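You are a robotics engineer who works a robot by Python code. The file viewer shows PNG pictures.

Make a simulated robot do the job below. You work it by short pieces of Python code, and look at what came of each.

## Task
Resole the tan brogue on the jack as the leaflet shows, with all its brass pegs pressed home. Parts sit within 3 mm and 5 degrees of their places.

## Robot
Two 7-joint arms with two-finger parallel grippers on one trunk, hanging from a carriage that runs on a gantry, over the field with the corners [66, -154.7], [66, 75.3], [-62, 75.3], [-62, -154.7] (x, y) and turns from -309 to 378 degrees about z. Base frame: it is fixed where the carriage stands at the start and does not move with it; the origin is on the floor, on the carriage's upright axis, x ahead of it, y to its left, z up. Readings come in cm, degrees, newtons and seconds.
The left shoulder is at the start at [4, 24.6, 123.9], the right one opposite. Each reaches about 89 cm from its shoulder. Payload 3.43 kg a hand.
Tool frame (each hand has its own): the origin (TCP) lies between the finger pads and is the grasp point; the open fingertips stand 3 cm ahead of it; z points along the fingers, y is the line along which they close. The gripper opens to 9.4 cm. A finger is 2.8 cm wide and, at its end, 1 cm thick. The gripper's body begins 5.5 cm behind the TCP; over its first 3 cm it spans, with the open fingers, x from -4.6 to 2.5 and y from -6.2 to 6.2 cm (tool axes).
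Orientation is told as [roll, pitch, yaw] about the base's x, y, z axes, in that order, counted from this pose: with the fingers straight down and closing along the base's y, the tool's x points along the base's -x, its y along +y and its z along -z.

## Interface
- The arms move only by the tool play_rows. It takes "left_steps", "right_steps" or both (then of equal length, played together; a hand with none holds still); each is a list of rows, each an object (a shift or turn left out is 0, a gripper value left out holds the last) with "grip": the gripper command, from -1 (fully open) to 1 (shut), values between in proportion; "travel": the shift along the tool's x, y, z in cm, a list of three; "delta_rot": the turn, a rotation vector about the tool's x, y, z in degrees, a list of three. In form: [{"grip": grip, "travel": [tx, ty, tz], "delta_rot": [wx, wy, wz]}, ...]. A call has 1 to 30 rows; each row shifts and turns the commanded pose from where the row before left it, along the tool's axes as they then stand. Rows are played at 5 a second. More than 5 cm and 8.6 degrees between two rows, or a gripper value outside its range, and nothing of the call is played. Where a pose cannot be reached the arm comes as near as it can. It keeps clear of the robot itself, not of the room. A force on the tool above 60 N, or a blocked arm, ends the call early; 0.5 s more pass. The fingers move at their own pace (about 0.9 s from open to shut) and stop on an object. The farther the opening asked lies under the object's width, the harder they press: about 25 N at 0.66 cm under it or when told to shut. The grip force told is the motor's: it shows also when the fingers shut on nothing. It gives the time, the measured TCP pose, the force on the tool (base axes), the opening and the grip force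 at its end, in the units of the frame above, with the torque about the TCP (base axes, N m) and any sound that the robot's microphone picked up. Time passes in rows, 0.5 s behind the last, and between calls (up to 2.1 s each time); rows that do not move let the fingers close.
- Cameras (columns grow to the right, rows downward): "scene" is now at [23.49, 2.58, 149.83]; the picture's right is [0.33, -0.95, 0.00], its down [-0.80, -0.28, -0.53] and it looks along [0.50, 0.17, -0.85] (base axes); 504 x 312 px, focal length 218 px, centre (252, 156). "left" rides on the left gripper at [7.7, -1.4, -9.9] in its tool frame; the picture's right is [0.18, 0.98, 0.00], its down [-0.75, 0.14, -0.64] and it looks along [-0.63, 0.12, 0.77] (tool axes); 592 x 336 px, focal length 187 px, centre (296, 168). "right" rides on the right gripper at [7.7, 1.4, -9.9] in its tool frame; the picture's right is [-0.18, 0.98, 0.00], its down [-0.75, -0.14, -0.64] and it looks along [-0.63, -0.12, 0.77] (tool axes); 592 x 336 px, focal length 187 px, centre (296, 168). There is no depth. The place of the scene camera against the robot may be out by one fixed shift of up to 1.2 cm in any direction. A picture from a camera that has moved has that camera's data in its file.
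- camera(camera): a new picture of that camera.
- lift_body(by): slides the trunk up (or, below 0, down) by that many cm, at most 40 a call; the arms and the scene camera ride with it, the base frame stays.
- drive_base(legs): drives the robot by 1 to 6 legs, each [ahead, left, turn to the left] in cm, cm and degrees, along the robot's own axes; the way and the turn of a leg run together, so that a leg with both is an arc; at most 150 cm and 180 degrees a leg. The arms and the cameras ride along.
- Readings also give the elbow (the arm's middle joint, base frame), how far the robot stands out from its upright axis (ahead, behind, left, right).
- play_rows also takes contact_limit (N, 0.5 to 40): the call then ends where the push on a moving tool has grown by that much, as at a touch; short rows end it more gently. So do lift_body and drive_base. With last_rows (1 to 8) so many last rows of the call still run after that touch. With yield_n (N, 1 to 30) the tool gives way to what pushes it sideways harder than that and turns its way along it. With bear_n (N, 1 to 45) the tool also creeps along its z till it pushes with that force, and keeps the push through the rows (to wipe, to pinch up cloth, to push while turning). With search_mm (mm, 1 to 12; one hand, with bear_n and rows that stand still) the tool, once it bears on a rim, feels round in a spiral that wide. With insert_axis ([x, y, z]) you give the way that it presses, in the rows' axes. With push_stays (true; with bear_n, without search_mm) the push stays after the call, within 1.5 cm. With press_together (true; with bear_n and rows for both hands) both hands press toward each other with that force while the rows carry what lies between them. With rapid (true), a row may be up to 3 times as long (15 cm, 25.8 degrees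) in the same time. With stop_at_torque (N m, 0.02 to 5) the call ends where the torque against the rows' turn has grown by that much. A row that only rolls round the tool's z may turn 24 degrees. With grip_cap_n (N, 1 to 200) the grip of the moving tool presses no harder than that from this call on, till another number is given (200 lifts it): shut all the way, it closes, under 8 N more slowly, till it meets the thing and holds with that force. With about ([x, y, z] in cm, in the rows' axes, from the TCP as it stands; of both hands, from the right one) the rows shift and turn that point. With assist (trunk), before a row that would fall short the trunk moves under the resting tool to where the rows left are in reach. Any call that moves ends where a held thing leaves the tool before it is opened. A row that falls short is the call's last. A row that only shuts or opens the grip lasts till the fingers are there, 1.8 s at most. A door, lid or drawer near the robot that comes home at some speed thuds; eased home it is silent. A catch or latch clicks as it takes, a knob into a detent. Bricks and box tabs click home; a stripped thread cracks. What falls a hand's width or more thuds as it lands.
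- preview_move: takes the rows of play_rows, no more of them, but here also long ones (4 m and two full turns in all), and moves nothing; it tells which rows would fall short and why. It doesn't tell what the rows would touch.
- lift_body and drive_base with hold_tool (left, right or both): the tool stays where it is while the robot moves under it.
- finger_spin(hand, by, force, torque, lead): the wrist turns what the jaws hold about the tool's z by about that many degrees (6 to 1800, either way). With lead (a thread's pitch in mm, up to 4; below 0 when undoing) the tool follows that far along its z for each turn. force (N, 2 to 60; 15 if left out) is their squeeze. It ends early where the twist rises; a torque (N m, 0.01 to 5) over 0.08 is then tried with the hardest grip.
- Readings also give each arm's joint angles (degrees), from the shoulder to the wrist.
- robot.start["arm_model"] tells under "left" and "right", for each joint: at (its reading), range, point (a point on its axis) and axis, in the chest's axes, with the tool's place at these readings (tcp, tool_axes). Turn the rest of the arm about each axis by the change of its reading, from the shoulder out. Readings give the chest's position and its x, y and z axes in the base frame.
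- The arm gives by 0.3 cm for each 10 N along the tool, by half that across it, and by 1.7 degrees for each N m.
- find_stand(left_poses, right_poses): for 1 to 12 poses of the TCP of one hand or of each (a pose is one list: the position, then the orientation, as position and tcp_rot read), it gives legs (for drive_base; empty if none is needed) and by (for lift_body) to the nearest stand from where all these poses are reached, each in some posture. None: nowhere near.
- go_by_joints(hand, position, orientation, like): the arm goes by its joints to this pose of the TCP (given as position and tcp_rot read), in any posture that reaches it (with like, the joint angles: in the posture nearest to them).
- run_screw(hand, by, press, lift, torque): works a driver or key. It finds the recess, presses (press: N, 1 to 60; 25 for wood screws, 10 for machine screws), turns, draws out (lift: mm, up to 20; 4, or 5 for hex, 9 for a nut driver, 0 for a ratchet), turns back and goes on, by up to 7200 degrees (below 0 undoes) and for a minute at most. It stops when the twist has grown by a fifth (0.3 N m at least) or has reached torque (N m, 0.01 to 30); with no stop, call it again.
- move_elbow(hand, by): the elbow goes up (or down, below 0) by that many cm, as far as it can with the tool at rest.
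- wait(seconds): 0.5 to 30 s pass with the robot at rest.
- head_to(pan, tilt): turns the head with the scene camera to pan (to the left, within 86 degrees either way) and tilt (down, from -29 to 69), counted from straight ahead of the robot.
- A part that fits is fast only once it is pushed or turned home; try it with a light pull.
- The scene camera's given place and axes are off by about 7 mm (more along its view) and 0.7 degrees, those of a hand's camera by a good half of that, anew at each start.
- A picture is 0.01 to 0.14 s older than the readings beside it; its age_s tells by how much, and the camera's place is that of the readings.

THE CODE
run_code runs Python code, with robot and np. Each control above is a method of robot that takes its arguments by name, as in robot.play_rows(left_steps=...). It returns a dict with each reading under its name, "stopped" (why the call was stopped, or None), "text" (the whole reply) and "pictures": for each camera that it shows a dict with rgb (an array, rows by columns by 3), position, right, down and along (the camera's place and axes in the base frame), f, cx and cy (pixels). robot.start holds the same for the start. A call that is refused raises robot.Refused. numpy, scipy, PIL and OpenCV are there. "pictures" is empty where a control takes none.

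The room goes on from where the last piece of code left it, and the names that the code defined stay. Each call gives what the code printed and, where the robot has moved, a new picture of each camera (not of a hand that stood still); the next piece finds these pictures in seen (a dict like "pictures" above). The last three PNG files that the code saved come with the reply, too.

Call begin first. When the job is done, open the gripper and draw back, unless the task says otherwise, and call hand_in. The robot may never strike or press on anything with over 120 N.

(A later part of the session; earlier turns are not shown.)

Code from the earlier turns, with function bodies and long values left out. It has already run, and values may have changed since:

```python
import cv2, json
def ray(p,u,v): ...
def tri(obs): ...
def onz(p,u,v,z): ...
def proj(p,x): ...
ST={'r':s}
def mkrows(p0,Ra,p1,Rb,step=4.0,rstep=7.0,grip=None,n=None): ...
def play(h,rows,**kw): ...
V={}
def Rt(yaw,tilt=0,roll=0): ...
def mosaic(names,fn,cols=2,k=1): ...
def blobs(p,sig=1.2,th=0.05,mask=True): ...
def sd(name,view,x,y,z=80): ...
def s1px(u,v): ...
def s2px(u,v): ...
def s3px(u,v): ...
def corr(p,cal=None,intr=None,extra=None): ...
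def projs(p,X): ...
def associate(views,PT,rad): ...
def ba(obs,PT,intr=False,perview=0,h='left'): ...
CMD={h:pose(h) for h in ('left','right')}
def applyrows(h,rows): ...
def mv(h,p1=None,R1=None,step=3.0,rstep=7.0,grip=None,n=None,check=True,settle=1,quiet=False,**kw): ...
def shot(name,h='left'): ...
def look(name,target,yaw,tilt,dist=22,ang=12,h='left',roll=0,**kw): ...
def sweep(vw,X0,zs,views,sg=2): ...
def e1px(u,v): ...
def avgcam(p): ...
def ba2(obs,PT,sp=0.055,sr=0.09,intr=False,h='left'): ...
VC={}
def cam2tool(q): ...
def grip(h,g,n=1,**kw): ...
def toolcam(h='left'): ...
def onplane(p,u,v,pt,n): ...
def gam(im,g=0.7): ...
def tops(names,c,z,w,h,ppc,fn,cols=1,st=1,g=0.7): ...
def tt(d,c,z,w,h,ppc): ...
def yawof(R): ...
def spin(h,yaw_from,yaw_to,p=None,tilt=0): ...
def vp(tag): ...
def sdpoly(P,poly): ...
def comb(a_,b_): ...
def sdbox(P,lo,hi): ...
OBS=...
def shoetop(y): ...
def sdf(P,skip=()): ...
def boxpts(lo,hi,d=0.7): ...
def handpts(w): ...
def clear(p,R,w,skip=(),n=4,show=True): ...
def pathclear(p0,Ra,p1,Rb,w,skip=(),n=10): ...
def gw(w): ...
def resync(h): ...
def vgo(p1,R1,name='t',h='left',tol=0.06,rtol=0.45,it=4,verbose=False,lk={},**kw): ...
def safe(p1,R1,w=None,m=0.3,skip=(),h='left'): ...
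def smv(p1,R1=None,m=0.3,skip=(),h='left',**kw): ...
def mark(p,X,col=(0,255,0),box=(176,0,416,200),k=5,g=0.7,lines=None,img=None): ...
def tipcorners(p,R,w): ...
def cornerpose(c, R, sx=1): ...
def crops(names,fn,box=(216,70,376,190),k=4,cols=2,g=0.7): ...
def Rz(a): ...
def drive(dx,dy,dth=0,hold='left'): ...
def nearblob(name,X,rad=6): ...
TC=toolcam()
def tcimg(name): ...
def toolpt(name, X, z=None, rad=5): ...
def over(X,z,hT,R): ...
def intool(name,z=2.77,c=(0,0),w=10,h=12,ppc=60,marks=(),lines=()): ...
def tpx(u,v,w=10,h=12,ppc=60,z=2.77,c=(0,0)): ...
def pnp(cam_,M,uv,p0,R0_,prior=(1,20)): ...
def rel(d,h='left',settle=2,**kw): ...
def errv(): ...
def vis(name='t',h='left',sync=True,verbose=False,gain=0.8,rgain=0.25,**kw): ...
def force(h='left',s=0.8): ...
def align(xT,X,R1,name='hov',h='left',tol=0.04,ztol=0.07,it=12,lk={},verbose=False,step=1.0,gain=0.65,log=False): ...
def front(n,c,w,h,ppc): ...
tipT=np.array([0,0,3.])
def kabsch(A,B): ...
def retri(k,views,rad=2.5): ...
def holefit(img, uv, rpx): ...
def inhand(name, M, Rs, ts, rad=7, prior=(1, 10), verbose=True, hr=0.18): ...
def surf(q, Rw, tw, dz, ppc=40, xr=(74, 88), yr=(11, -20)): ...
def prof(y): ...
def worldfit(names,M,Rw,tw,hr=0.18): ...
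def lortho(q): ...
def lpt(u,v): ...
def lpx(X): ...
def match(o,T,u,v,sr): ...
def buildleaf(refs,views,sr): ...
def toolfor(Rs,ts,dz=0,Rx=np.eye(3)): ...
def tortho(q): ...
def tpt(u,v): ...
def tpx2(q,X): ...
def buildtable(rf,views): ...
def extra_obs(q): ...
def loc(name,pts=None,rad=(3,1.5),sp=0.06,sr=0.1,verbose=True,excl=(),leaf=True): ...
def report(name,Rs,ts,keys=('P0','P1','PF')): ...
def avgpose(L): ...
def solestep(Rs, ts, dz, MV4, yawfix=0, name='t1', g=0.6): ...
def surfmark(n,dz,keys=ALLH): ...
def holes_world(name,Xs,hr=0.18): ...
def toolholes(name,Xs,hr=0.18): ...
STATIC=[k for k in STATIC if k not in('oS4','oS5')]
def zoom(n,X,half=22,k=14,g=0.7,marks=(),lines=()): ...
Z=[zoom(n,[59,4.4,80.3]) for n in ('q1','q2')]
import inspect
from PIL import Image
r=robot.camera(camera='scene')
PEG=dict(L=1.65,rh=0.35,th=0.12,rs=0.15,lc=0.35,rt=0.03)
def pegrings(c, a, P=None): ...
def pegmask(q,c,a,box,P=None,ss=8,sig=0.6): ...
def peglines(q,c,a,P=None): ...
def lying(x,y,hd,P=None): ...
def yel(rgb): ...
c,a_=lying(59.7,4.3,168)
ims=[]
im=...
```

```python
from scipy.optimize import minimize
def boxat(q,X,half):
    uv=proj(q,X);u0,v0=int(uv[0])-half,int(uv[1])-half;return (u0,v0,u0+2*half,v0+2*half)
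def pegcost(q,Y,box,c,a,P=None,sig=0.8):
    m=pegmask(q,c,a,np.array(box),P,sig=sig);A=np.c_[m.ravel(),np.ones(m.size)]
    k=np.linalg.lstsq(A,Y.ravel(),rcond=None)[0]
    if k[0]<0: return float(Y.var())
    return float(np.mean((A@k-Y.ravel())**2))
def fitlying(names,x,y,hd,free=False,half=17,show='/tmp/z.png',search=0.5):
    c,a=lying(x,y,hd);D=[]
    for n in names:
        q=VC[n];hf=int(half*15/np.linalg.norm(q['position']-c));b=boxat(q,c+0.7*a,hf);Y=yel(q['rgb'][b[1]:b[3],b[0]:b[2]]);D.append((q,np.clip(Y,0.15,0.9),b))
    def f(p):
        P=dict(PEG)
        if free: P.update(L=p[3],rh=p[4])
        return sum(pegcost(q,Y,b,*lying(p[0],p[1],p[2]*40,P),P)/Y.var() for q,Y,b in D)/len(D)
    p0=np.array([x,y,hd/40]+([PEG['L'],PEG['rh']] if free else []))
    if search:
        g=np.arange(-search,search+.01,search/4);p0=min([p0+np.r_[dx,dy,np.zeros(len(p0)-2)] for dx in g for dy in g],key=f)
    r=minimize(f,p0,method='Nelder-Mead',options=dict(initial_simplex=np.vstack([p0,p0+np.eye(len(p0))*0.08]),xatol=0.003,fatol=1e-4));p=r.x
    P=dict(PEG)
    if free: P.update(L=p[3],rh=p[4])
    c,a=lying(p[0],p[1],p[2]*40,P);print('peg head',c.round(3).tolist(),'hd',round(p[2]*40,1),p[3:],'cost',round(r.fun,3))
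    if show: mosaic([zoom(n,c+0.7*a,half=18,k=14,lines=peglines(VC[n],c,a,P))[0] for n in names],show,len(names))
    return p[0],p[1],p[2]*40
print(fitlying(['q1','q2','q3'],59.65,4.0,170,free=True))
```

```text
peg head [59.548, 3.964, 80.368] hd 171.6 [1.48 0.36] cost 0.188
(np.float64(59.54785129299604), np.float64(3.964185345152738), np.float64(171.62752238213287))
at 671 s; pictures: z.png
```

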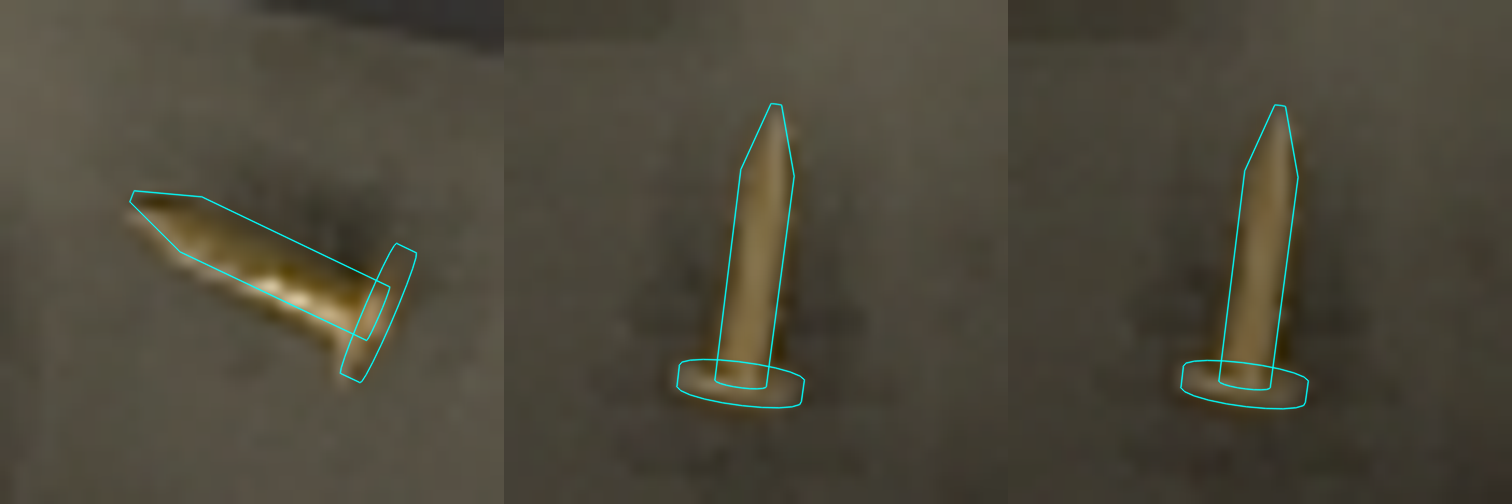

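```python
PEG['L']=1.5
pg=(59.55,3.96,171.6);c,a_=lying(*pg);Rp=Rt(pg[2]-180,0);xT=np.array([0.7,0,3-0.36])
grip('left',gw(1.5));print(ST['r']['left_grip_width'])
p=c-Rp@xT
clear(p,Rp,1.6,skip=('table',))
align(xT,c+[0,0,1.8],Rp,tol=0.1,ztol=0.1)
align(xT,c+[0,0,0.5],Rp,log=True)
pg=fitlying(['hov'],*pg,show=None,search=0.12)
c,a_=lying(*pg)
t,R=cam2tool(VC['hov']);print('head in tool',R.T@(c-t),'axis',R.T@a_)
mosaic([zoom('hov',c,half=40,k=12,lines=peglines(VC['hov'],c,a_))[0]],'/tmp/z.png',1)
```

```text
1.47
[(0.4, 'fingers', 'srack'), (0.61, 'fingers', 'lifts'), (1.29, 'fingers', 'blkS'), (5.78, 'body', 'lpegs')]
align 3 err [0.062, 0.097, 0.01] rot [ 0.15 -0.15  0.04] F [-0.2, 0.3, -0.4] 
align 2 err [0.01, 0.028, 0.063] rot [ 0.14 -0.16  0.01] F [0.3, 0.4, 0.2] [[-0.04, -0.11, 0.07], [0.01, 0.03, 0.06]]
peg head [59.549, 3.967, 80.355] hd 172.1 [] cost 0.325
head in tool [ 0.71 -0.02  3.2 ] axis [ 0.98 -0.01  0.18]
at 675 s; pictures: scene, left, z.png
```

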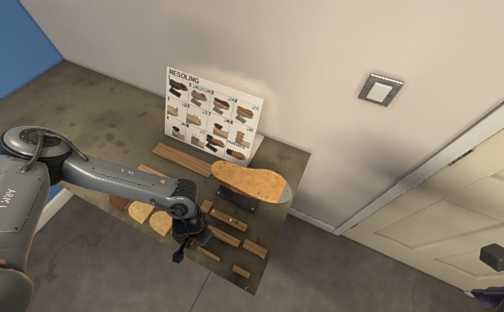

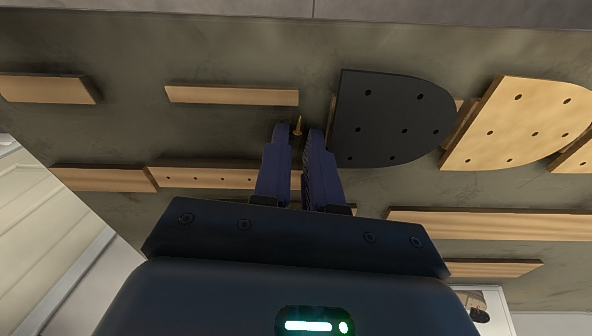

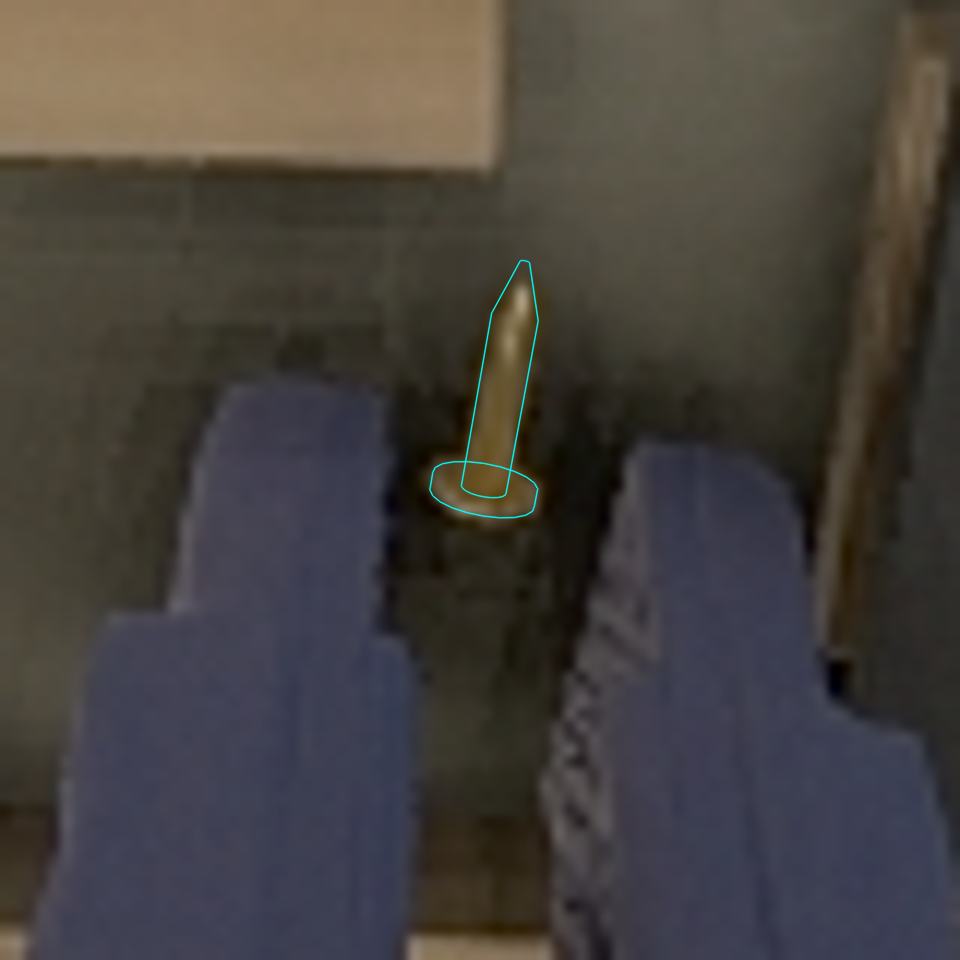

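```python
F0=force();print('F0',F0)
def hstate(n='t'):
    t,R=vis(n,sync=False);return t,R
r=rel([0,0,-0.45],n=1);t,R=hstate();print('tip z',(t+R@tipT)[2].round(3),'head',R.T@(c-t),force()-F0)
for i in range(3):
    z=(t+R@tipT)[2];F=force()-F0
    if F[2]>0.8 or z<79.97: break
    r=rel([0,0,-0.07],n=1);t,R=hstate();print('tip z',(t+R@tipT)[2].round(3),'head',R.T@(c-t),force()-F0)
mosaic([zoom('t',c,half=40,k=12,lines=peglines(VC['t'],c,a_))[0]],'/tmp/z.png',1)
```

```text
F0 [ 0.09 -0.29  0.27]
tip z 80.038 head [ 0.76 -0.03  2.68] [ 0.3   0.22 -0.25]
tip z 79.992 head [ 0.76 -0.02  2.64] [-0.07  0.54  0.95]
at 681 s; pictures: scene, left, z.png
```

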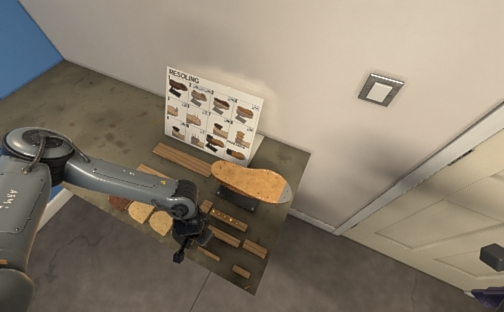

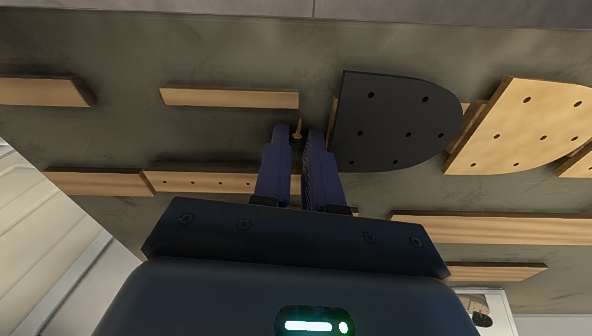

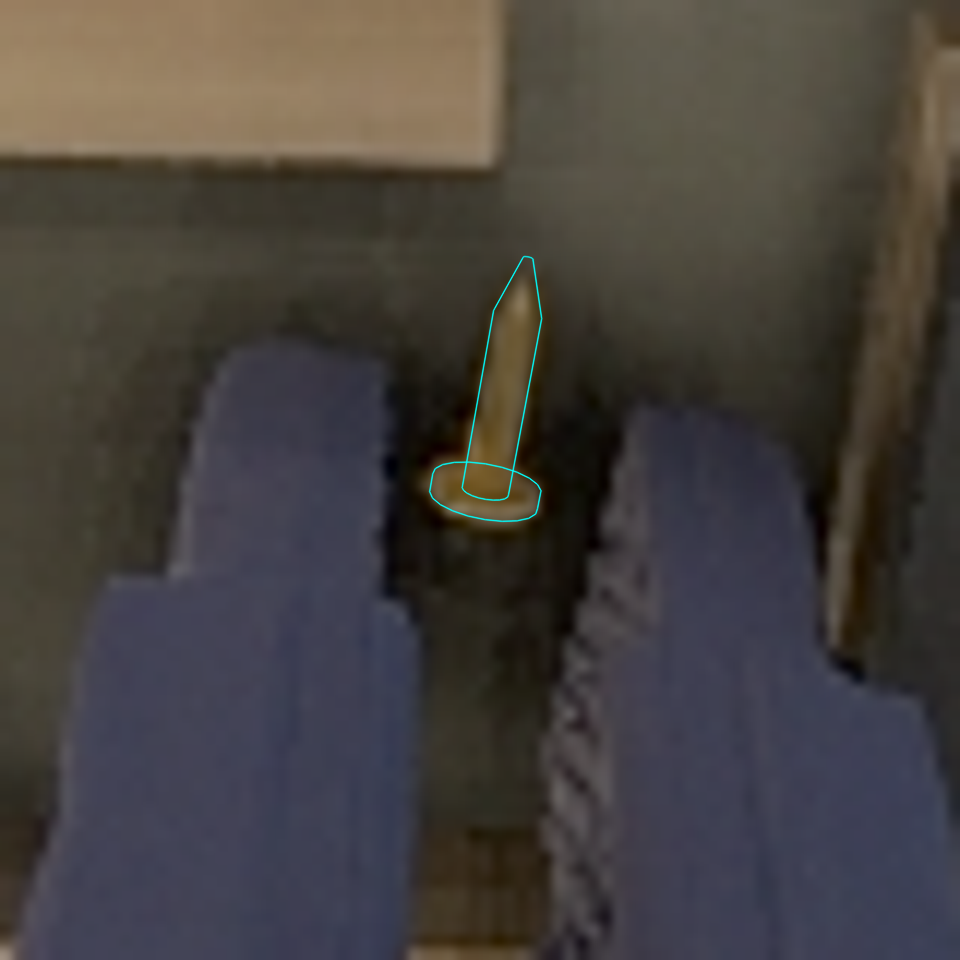

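```python
r=grip('left',gw(0.95),grip_cap_n=5);print(r['left_grip_width'],r['left_grasp_force'],r['stopped'])
vis('t0',sync=False)
r=grip('left',gw(0.4),grip_cap_n=5);print(r['left_grip_width'],r['left_grasp_force'],r['stopped'])
print(force()-F0,ST['r']['left_grip_width'],ST['r']['left_grasp_force'])
vis('t',sync=False)
mosaic([zoom(n,c,half=28,k=13,lines=peglines(VC[n],c,a_))[0] for n in ['t0','t']],'/tmp/z.png',2)
```

```text
0.94 0.1 None
0.62 8.7 None
[ 0.11  0.42 -0.42] 0.62 9.2
at 683 s; pictures: scene, left, z.png
```

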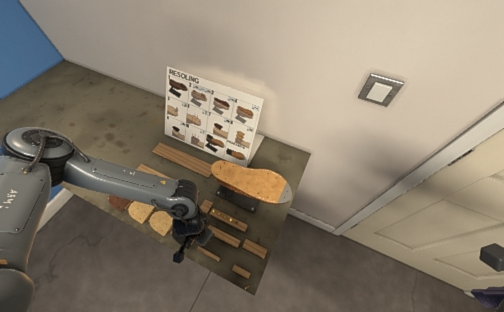

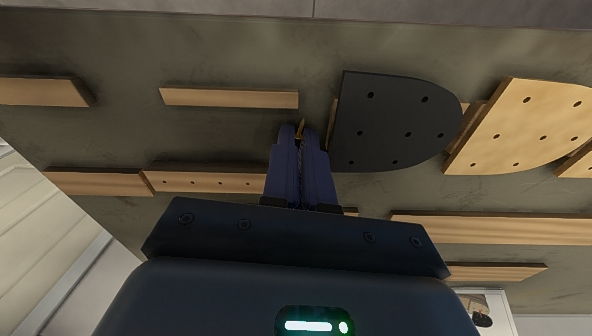

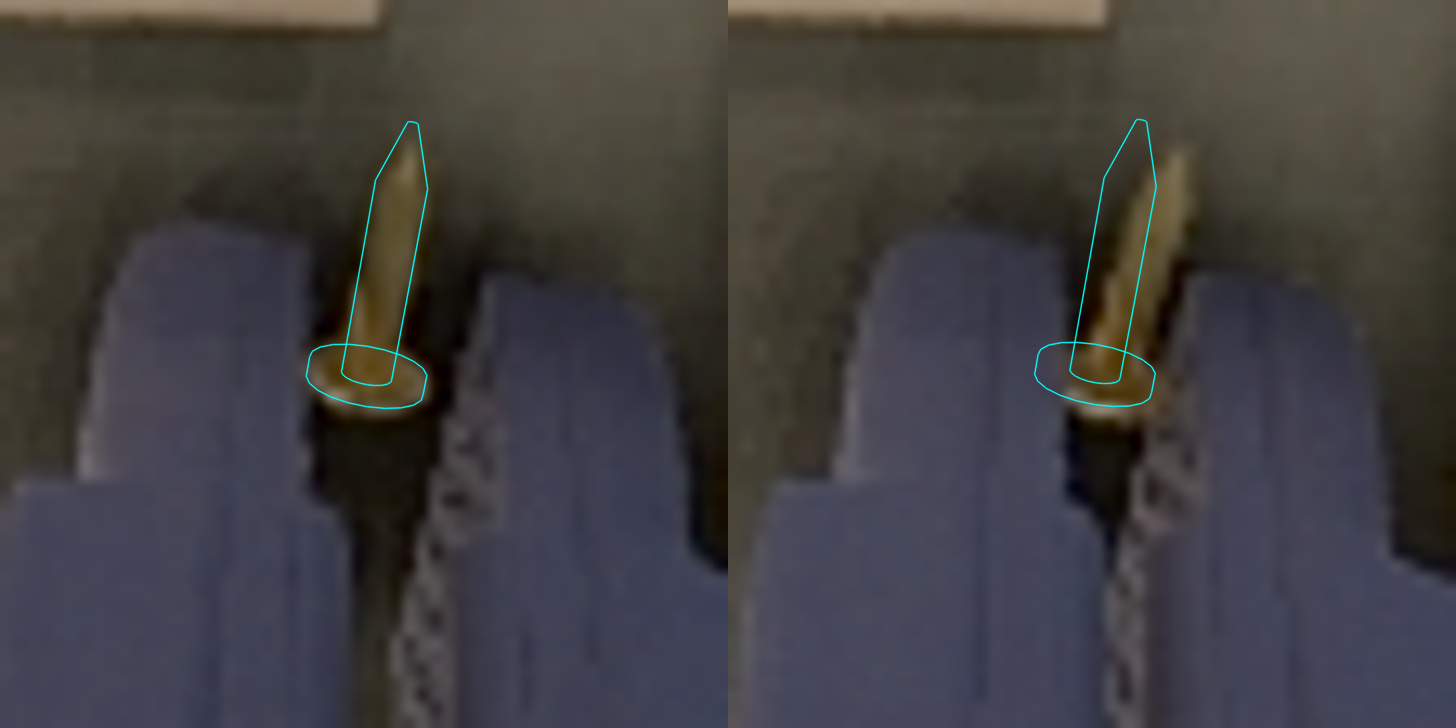

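```python
r=rel([0,0,0.5],n=2);print(r['left_grip_width'],r['left_grasp_force'],r['stopped'])
vis('t0',sync=False)
r=rel([0,0,2.5],n=4);print(r['left_grip_width'],r['left_grasp_force'],r['stopped'])
vis('t',sync=True)
def tz(n,X=(1.0,0,3.0),half=24,k=15,lines=(),marks=(),g=0.7):
    q=dict(TC);q['rgb']=V[n]['rgb'];b=boxat(TC,X,half);return mark(q,marks,box=b,k=k,g=g,lines=lines)
mosaic([tz(n) for n in ['t0','t']],'/tmp/z.png',2)
```

```text
0.62 8.6 None
0.62 8.7 None
at 685 s; pictures: scene, left, z.png
```

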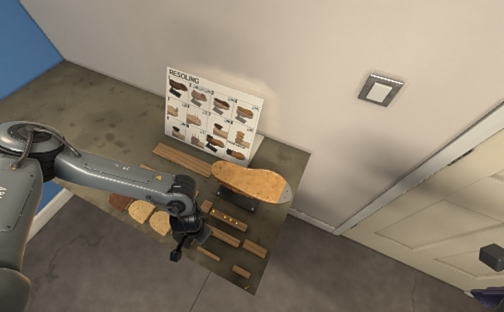

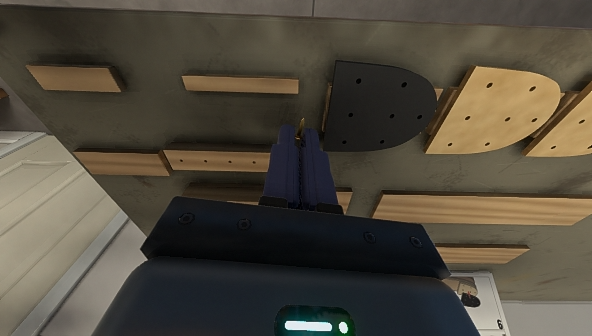

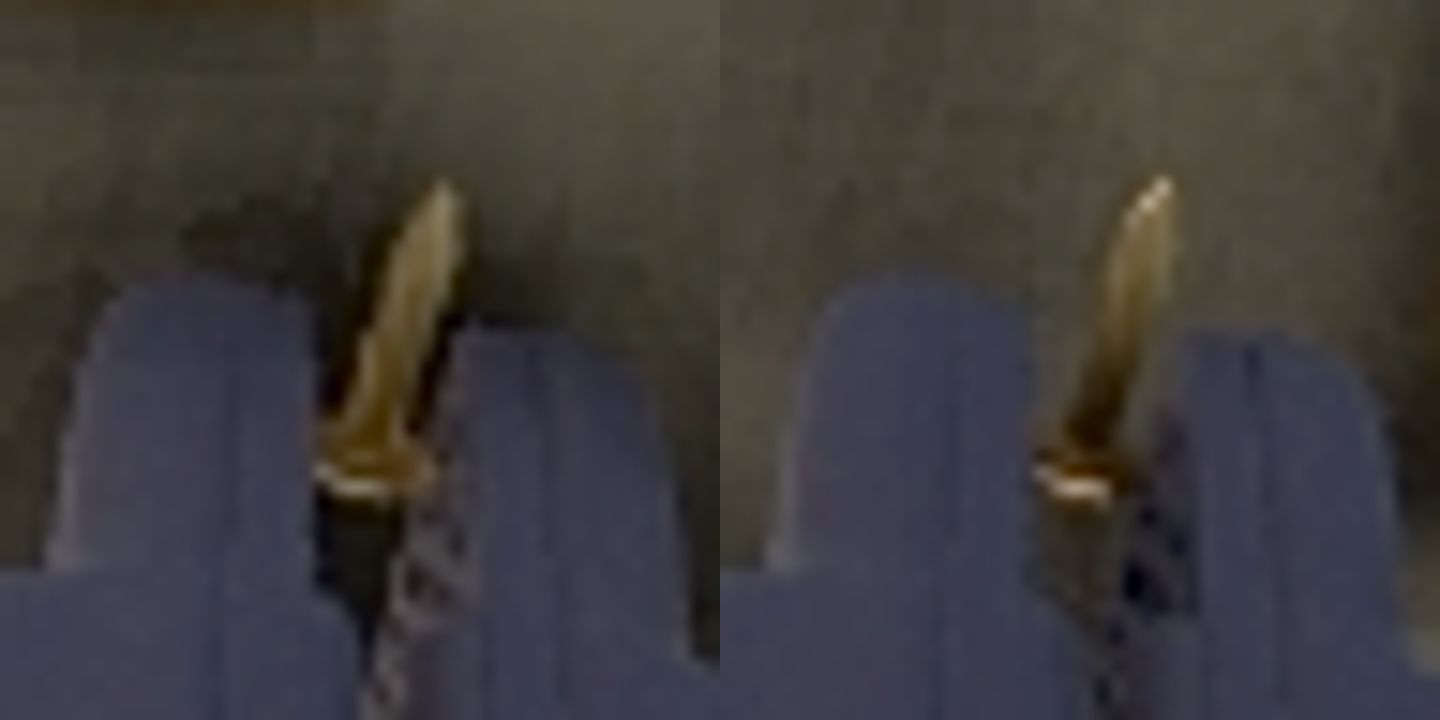

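```python
def axv(phi,psi):
    phi,psi=np.radians([phi,psi]);return np.array([np.cos(phi)*np.cos(psi),np.sin(psi),np.sin(phi)*np.cos(psi)])
def fithand(n,x0,phi0,psi0=0,z=2.65,show=True,prior=(0.3,0.08),bg=0.25):
    q=dict(TC);b=boxat(TC,[1.1,0,3.0],16);Y=np.clip(yel(V[n]['rgb'][b[1]:b[3],b[0]:b[2]]),bg,0.8)
    def f(p): return pegcost(q,Y,b,np.array([p[0],p[1],z]),axv(p[2]*40,p[3]*40))/Y.var()+0.01*((p[0]-x0)/prior[0])**2+0.01*(p[1]/prior[1])**2
    p0=min([np.array([x0+dx,0,(phi0+dp)/40,(psi0+ds)/40]) for dx in(-.1,0,.1) for dp in(-15,0,15) for ds in(-8,0,8)],key=f)
    r=minimize(f,p0,method='Nelder-Mead',options=dict(initial_simplex=np.vstack([p0,p0+np.eye(4)*0.07]),xatol=0.003,fatol=1e-4));p=r.x
    c=np.array([p[0],p[1],z]);a=axv(p[2]*40,p[3]*40)
    if show: print(n,'head',c.round(3).tolist(),'phi %.1f psi %.1f'%(p[2]*40,p[3]*40),'tip',(c+a*PEG['L']).round(3).tolist(),'cost %.3f'%r.fun)
    return c,a,p[2]*40,p[3]*40
ims=[]
for n in ['t0','t']:
    cT,aT,phi,psi=fithand(n,0.73,10,8);ims.append(tz(n,half=18,k=14,lines=peglines(TC,cT,aT)))
def boxlines(lo,hi):
    (x0,y0,z0),(x1,y1,z1)=lo,hi
    return [np.array([[x0,y0,z],[x1,y0,z],[x1,y1,z],[x0,y1,z],[x0,y0,z]]) for z in(z0,z1)]
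for n in ['q1','q3','hov','t']:
    ims.append(zoom(n,[57,3.3,80.5],half=28,k=9,lines=boxlines(*OBS['blkS']))[0])
mosaic(ims,'/tmp/z.png',3)
```

```text
t0 head [0.805, 0.075, 2.65] phi -2.9 psi -1.2 tip [2.303, 0.043, 2.574] cost 0.268
t head [0.653, 0.048, 2.65] phi 25.2 psi 6.4 tip [2.002, 0.216, 3.284] cost 0.207
at 685 s; pictures: z.png
```

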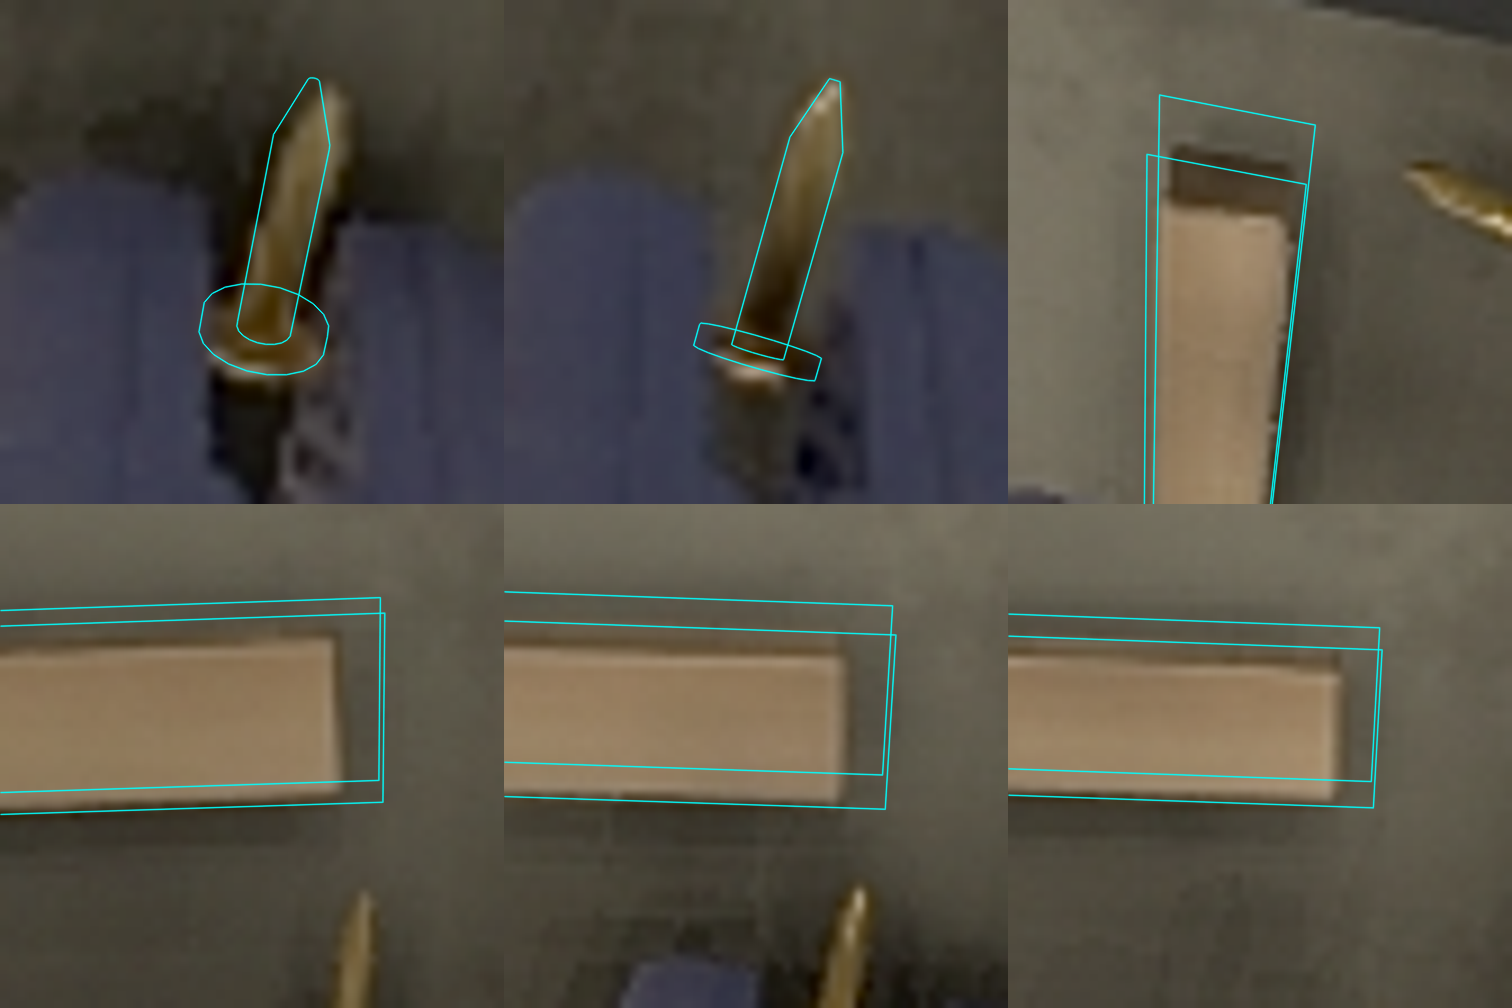

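```python
def zpx(n,X,half,k,u,v):
    b=boxat(VC[n],X,half);return (VC[n],b[0]+u/k,b[1]+v/k)
X0=[57,3.3,80.5]
print(tri([zpx('q1',X0,28,9,155,208),zpx('q3',X0,28,9,333,136),zpx('hov',X0,28,9,339,153),zpx('t',X0,28,9,331,170)]))
print(tri([zpx('q1',X0,28,9,275,222),zpx('q3',X0,28,9,341,286),zpx('hov',X0,28,9,334,293),zpx('t',X0,28,9,325,294)]))
print(onz(*zpx('q1',X0,28,9,163,148),80),onz(*zpx('q1',X0,28,9,283,165),80))
tops(['q1','q3','t'],[57,0],80.6,12,3,110,'/tmp/z.png')
```

```text
(array([56.15,  3.92, 80.84]), [0.01, 0.02, 0.02, 0.03])
(array([57.17,  3.95, 80.8 ]), [0.03, 0.02, 0.02, 0.02])
[56.1  3.8 80. ] [57.13  3.86 80.  ]
at 685 s; pictures: z.png
```

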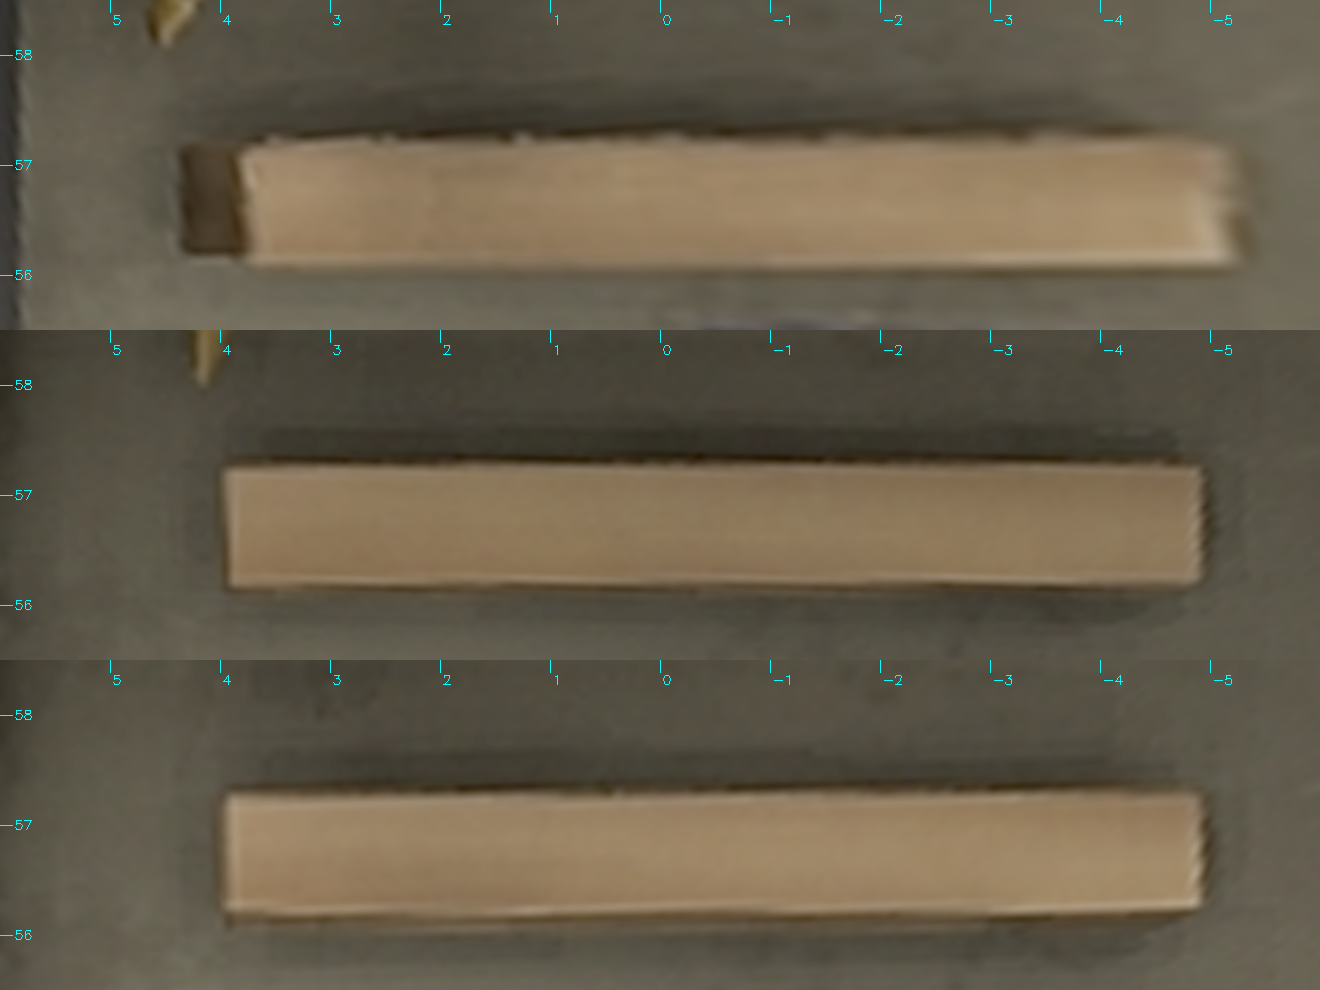

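```python
OBS['blkS']=((56.1,-4.9,80),(57.2,3.95,80.8))
cT=np.array([0.7,0.03,2.65])
for R_,X in [(Rt(0,-35),[58.6,0,81.5]),(Rt(0,-35),[56.6,0,81.8]),(Rt(-90,-35),[63.7,-9.8,82.2]),(Rt(-90,-35),[63.7,-7.9,82.5])]:
    p=np.array(X)-R_@cT
    rows=mkrows(*CMD['left'],p,R_,n=20)
    print(robot.preview_move(left_steps=rows)['text'][:400]);clear(p,R_,0.7)
```

```text
every row is in reach
[(0.81, 'fingers', 'table'), (0.85, 'fingers', 'blkS'), (1.98, 'fingers', 'srack'), (4.73, 'fingers', 'lifts')]
every row is in reach
[(0.31, 'fingers', 'blkS'), (1.11, 'fingers', 'table'), (3.96, 'fingers', 'srack'), (4.89, 'fingers', 'lifts')]
every row is in reach
[(0.74, 'fingers', 'srack'), (0.84, 'fingers', 'blkF'), (1.51, 'fingers', 'table'), (2.42, 'fingers', 'lrack')]
every row is in reach
[(0.26, 'fingers', 'srack'), (1.81, 'fingers', 'table'), (2.14, 'fingers', 'blkF'), (2.59, 'fingers', 'lrack')]
at 685 s; pictures: scene
```

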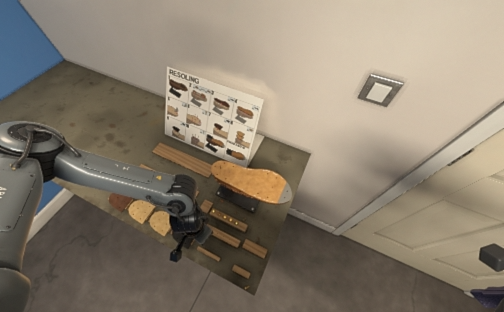

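```python
Rv=Rt(0,-35)
smv(np.array([59.5,0.5,83.5])-Rv@cT,Rv,step=1.5,rstep=5)
t,R=vis('t',verbose=True)
align(cT,[58.6,0.5,81.45],Rv,log=True,tol=0.05)
print(ST['r']['left_grip_width'],ST['r']['left_grasp_force'])
t,R=cam2tool(VC['hov'])
E=lambda t,R:[np.array([R.T@(np.array(x)-t) for x in l]) for l in boxlines(*OBS['blkS'])]
cT=np.array([0.7,0.03,2.65]);aT=axv(10,8)
mosaic([tz('hov',half=30,k=15,lines=peglines(TC,cT,aT)+E(t,R))],'/tmp/z.png',1)
```

```text
t n (9, 2) med 0.13 ex [ 0.    0.02 -0.02 -0.01 -0.05 -0.01] tool [58.44  0.56 86.12] [ -0.   -34.91  -0.35]
align 3 err [-0.01, 0.05, -0.045] rot [0.06 0.08 0.18] F [-0.2, 0.3, -0.1] [[0.03, -0.08, 0.06], [-0.12, -0.06, -0.04], [-0.01, 0.05, -0.04]]
0.6 8.4
at 690 s; pictures: scene, left, z.png
```

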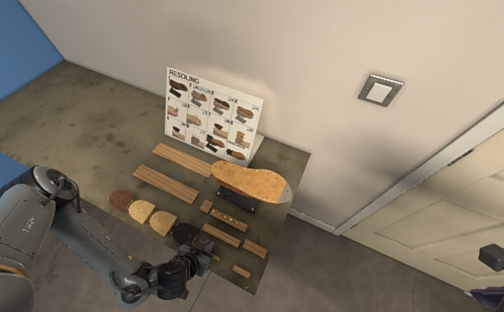

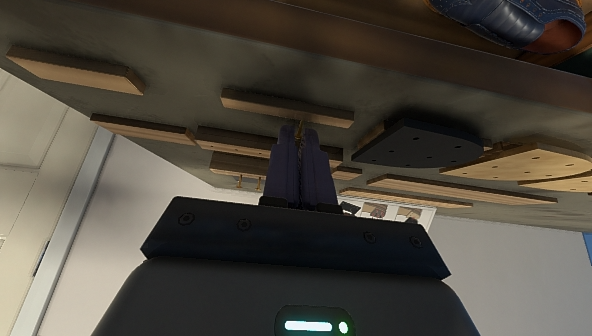

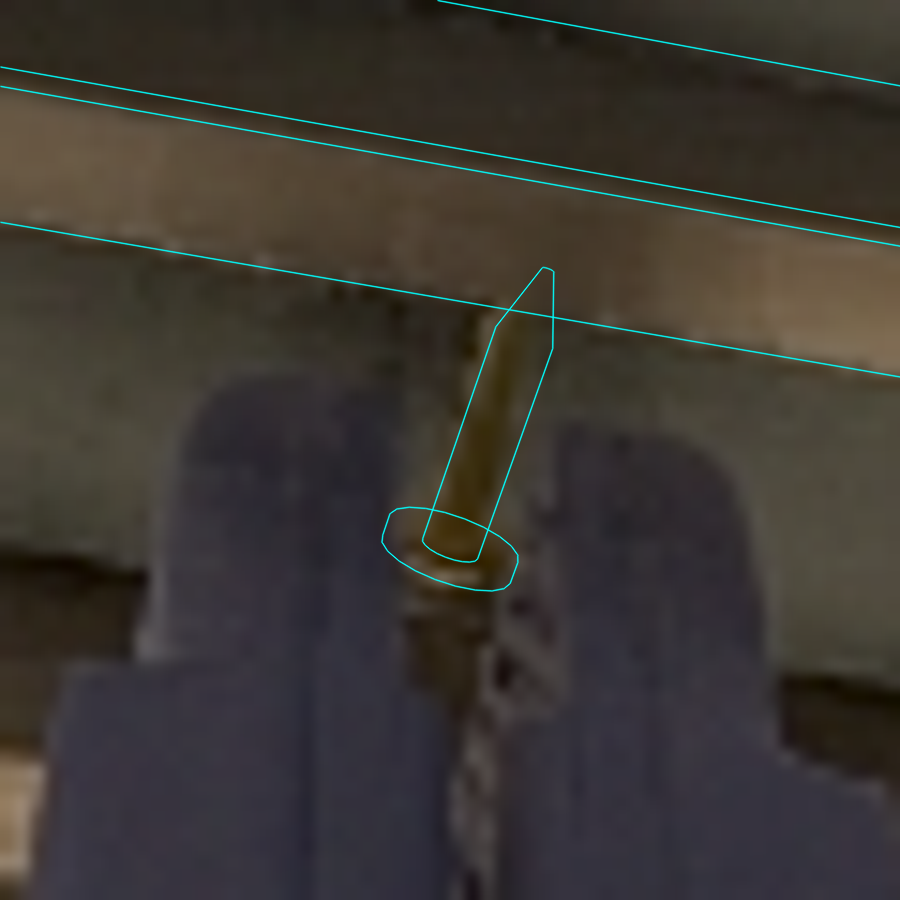

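```python
def headpath(pts,xT,R,settle=1,h='left'):
    rows=[];p0=CMD[h][0].copy()
    for X in pts:
        p=np.array(X,float)-R@xT;rows+=mkrows(p0,R,p,R,n=1);p0=p
    r=play(h,rows+[{'travel':[0,0,0]}]*settle)
    if r['stopped']: print(r['stopped']);resync(h)
    else: applyrows(h,rows)
    return r
def arc1(th,y=0.5): th=np.radians(th);return [57.23+1.5*np.sin(th),y,80.37+1.5*np.cos(th)]
def arc2(th,y=0.5,rho=1.05): th=np.radians(th);return [57.2+rho*np.sin(th)+.15*np.cos(th),y,80.8+rho*np.cos(th)-.15*np.sin(th)]
F0=force()
r=headpath([[58.45,.5,81.44]]+[arc1(x) for x in (45,40,35,30,25,20,15)],cT,Rv)
print(r['left_grip_width'],r['left_grasp_force'],force()-F0)
t,R=vis('t',sync=False);print('head',t+R@cT)
mosaic([tz('t',half=30,k=15,g=0.55,lines=E(t,R))],'/tmp/z.png',1)
```

```text
0.65 9.2 [ 0.42  0.05 -0.26]
head [57.7   0.46 81.82]
at 693 s; pictures: scene, left, z.png
```

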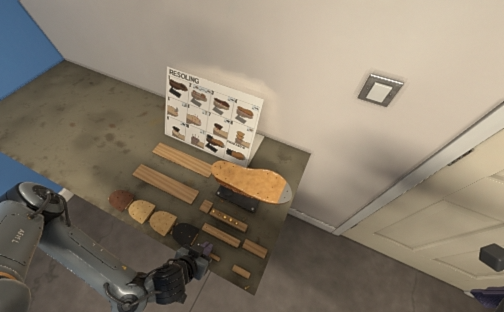

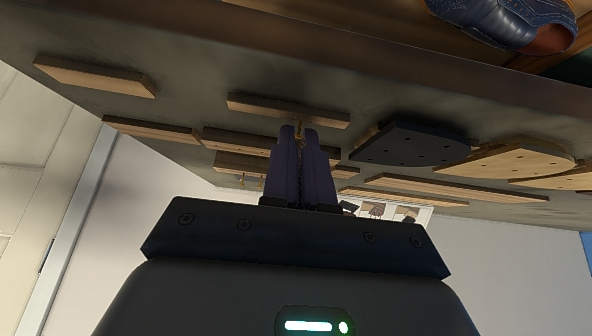

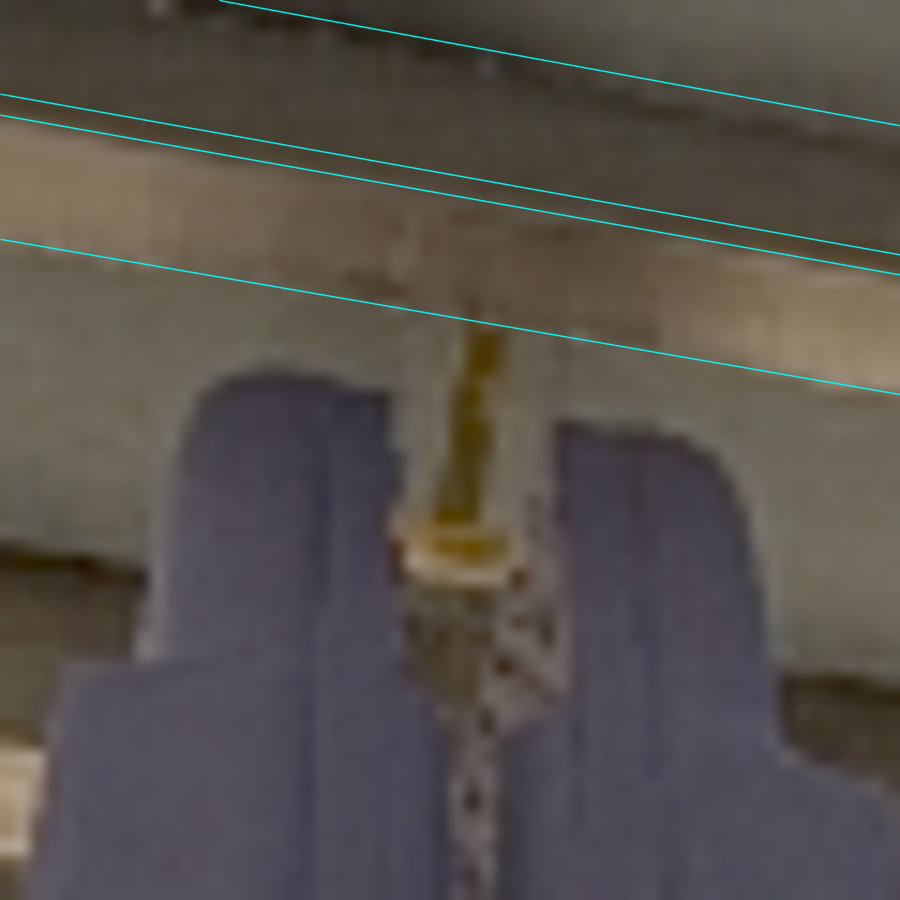

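```python
align(cT,[57.6,0.5,81.83],Rv,tol=0.06,it=3)
r=headpath([arc2(x) for x in (5,0,-5,-10,-15,-20,-25,-30,-35)],cT,Rv,settle=2)
print(r['left_grip_width'],r['left_grasp_force'],force()-F0)
t,R=vis('t0',sync=False);H=t+R@cT;print('head',H)
d=H[[0,2]]-[57.2,80.8];print('theta',np.degrees(np.arctan2(d[0],d[1])-np.arcsin(.15/np.linalg.norm(d))))
im0=tz('t0',half=24,k=15,g=0.55,lines=E(t,R))
rel([0.8,0,0.6],n=2);rel([1,0,1.5],n=2)
t,R=vis('t',sync=False)
mosaic([im0,tz('t',half=24,k=15,g=0.55)],'/tmp/z.png',2);print(ST['r']['left_grip_width'])
```

```text
align 3 err [-0.02, -0.008, -0.006] rot [0.02 0.04 0.21] F [-0.8, -0.3, -0.4] 
0.65 9.3 [ 0.98  0.91 -0.03]
head [56.94  0.51 81.8 ]
theta -23.03064924304488
0.65
at 701 s; pictures: scene, left, z.png
```

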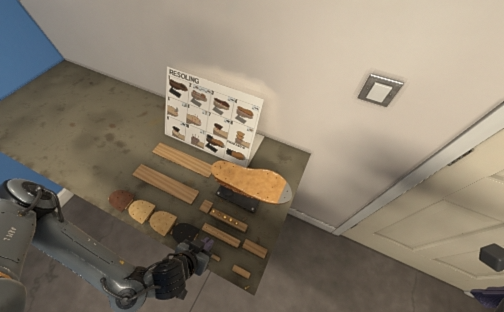

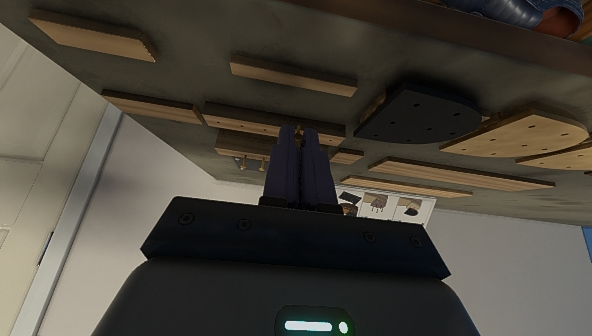

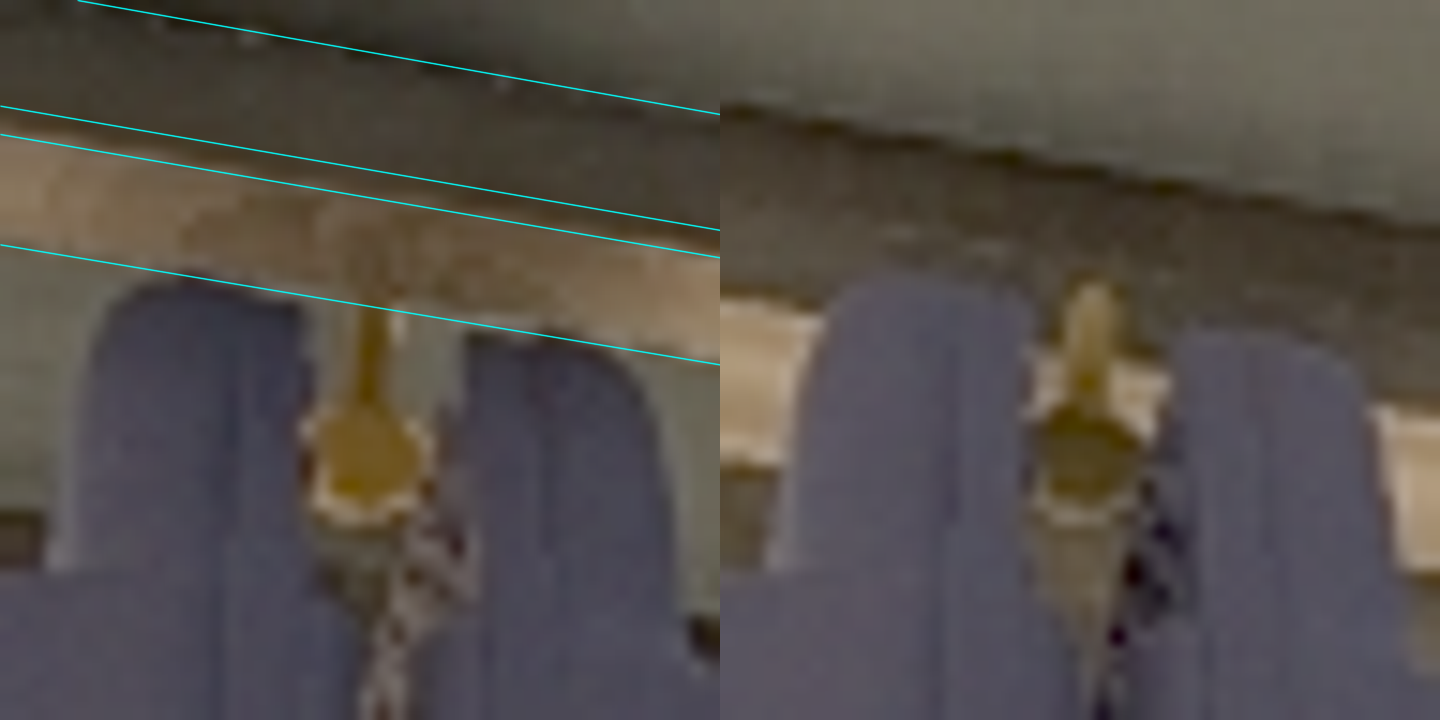

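```python
def pegpx(hu,hv,tu,tv,half=24,k=15,z=2.65,L=None,X=(1.0,0,3.0)):
    L=L or PEG['L'];b=boxat(TC,X,half)
    c=onz(TC,b[0]+hu/k,b[1]+hv/k,z);o,d=ray(TC,b[0]+tu/k,b[1]+tv/k)
    s0=(c-o)@d;h2=np.linalg.norm(c-o)**2-s0**2;s=s0+np.sqrt(max(L*L-h2,0));a=(o+s*d-c);a/=np.linalg.norm(a)
    print('head',c.round(3).tolist(),'phi %.1f psi %.1f'%(np.degrees(np.arctan2(a[2],a[0])),np.degrees(np.arcsin(a[1]))),'tip',(c+a*L).round(3).tolist())
    return c,a
pegpx(367,462,378,278)
Rq=Rt(-30,-5)
smv(np.array([59.5,-6,86])-Rq@cT,Rq,step=1.5,rstep=5,settle=2)
vis('t',verbose=True)
c2,a2=pegpx(367,462,378,278)
mosaic([tz('t',half=24,k=15,g=0.6),tz('t',half=24,k=15,g=0.6,lines=peglines(TC,c2,a2))],'/tmp/z.png',2);print(ST['r']['left_grip_width'])
```

```text
head [0.687, 0.068, 2.65] phi 78.8 psi 0.7 tip [0.978, 0.086, 4.121]
t n (6, 30) med 0.04 ex [ 0.06  0.01  0.09 -0.01  0.04  0.  ] tool [59.87 -6.24 88.81] [ -0.09  -4.89 -29.95]
head [0.687, 0.068, 2.65] phi 78.8 psi 0.7 tip [0.978, 0.086, 4.121]
0.65
at 703 s; pictures: scene, left, z.png
```

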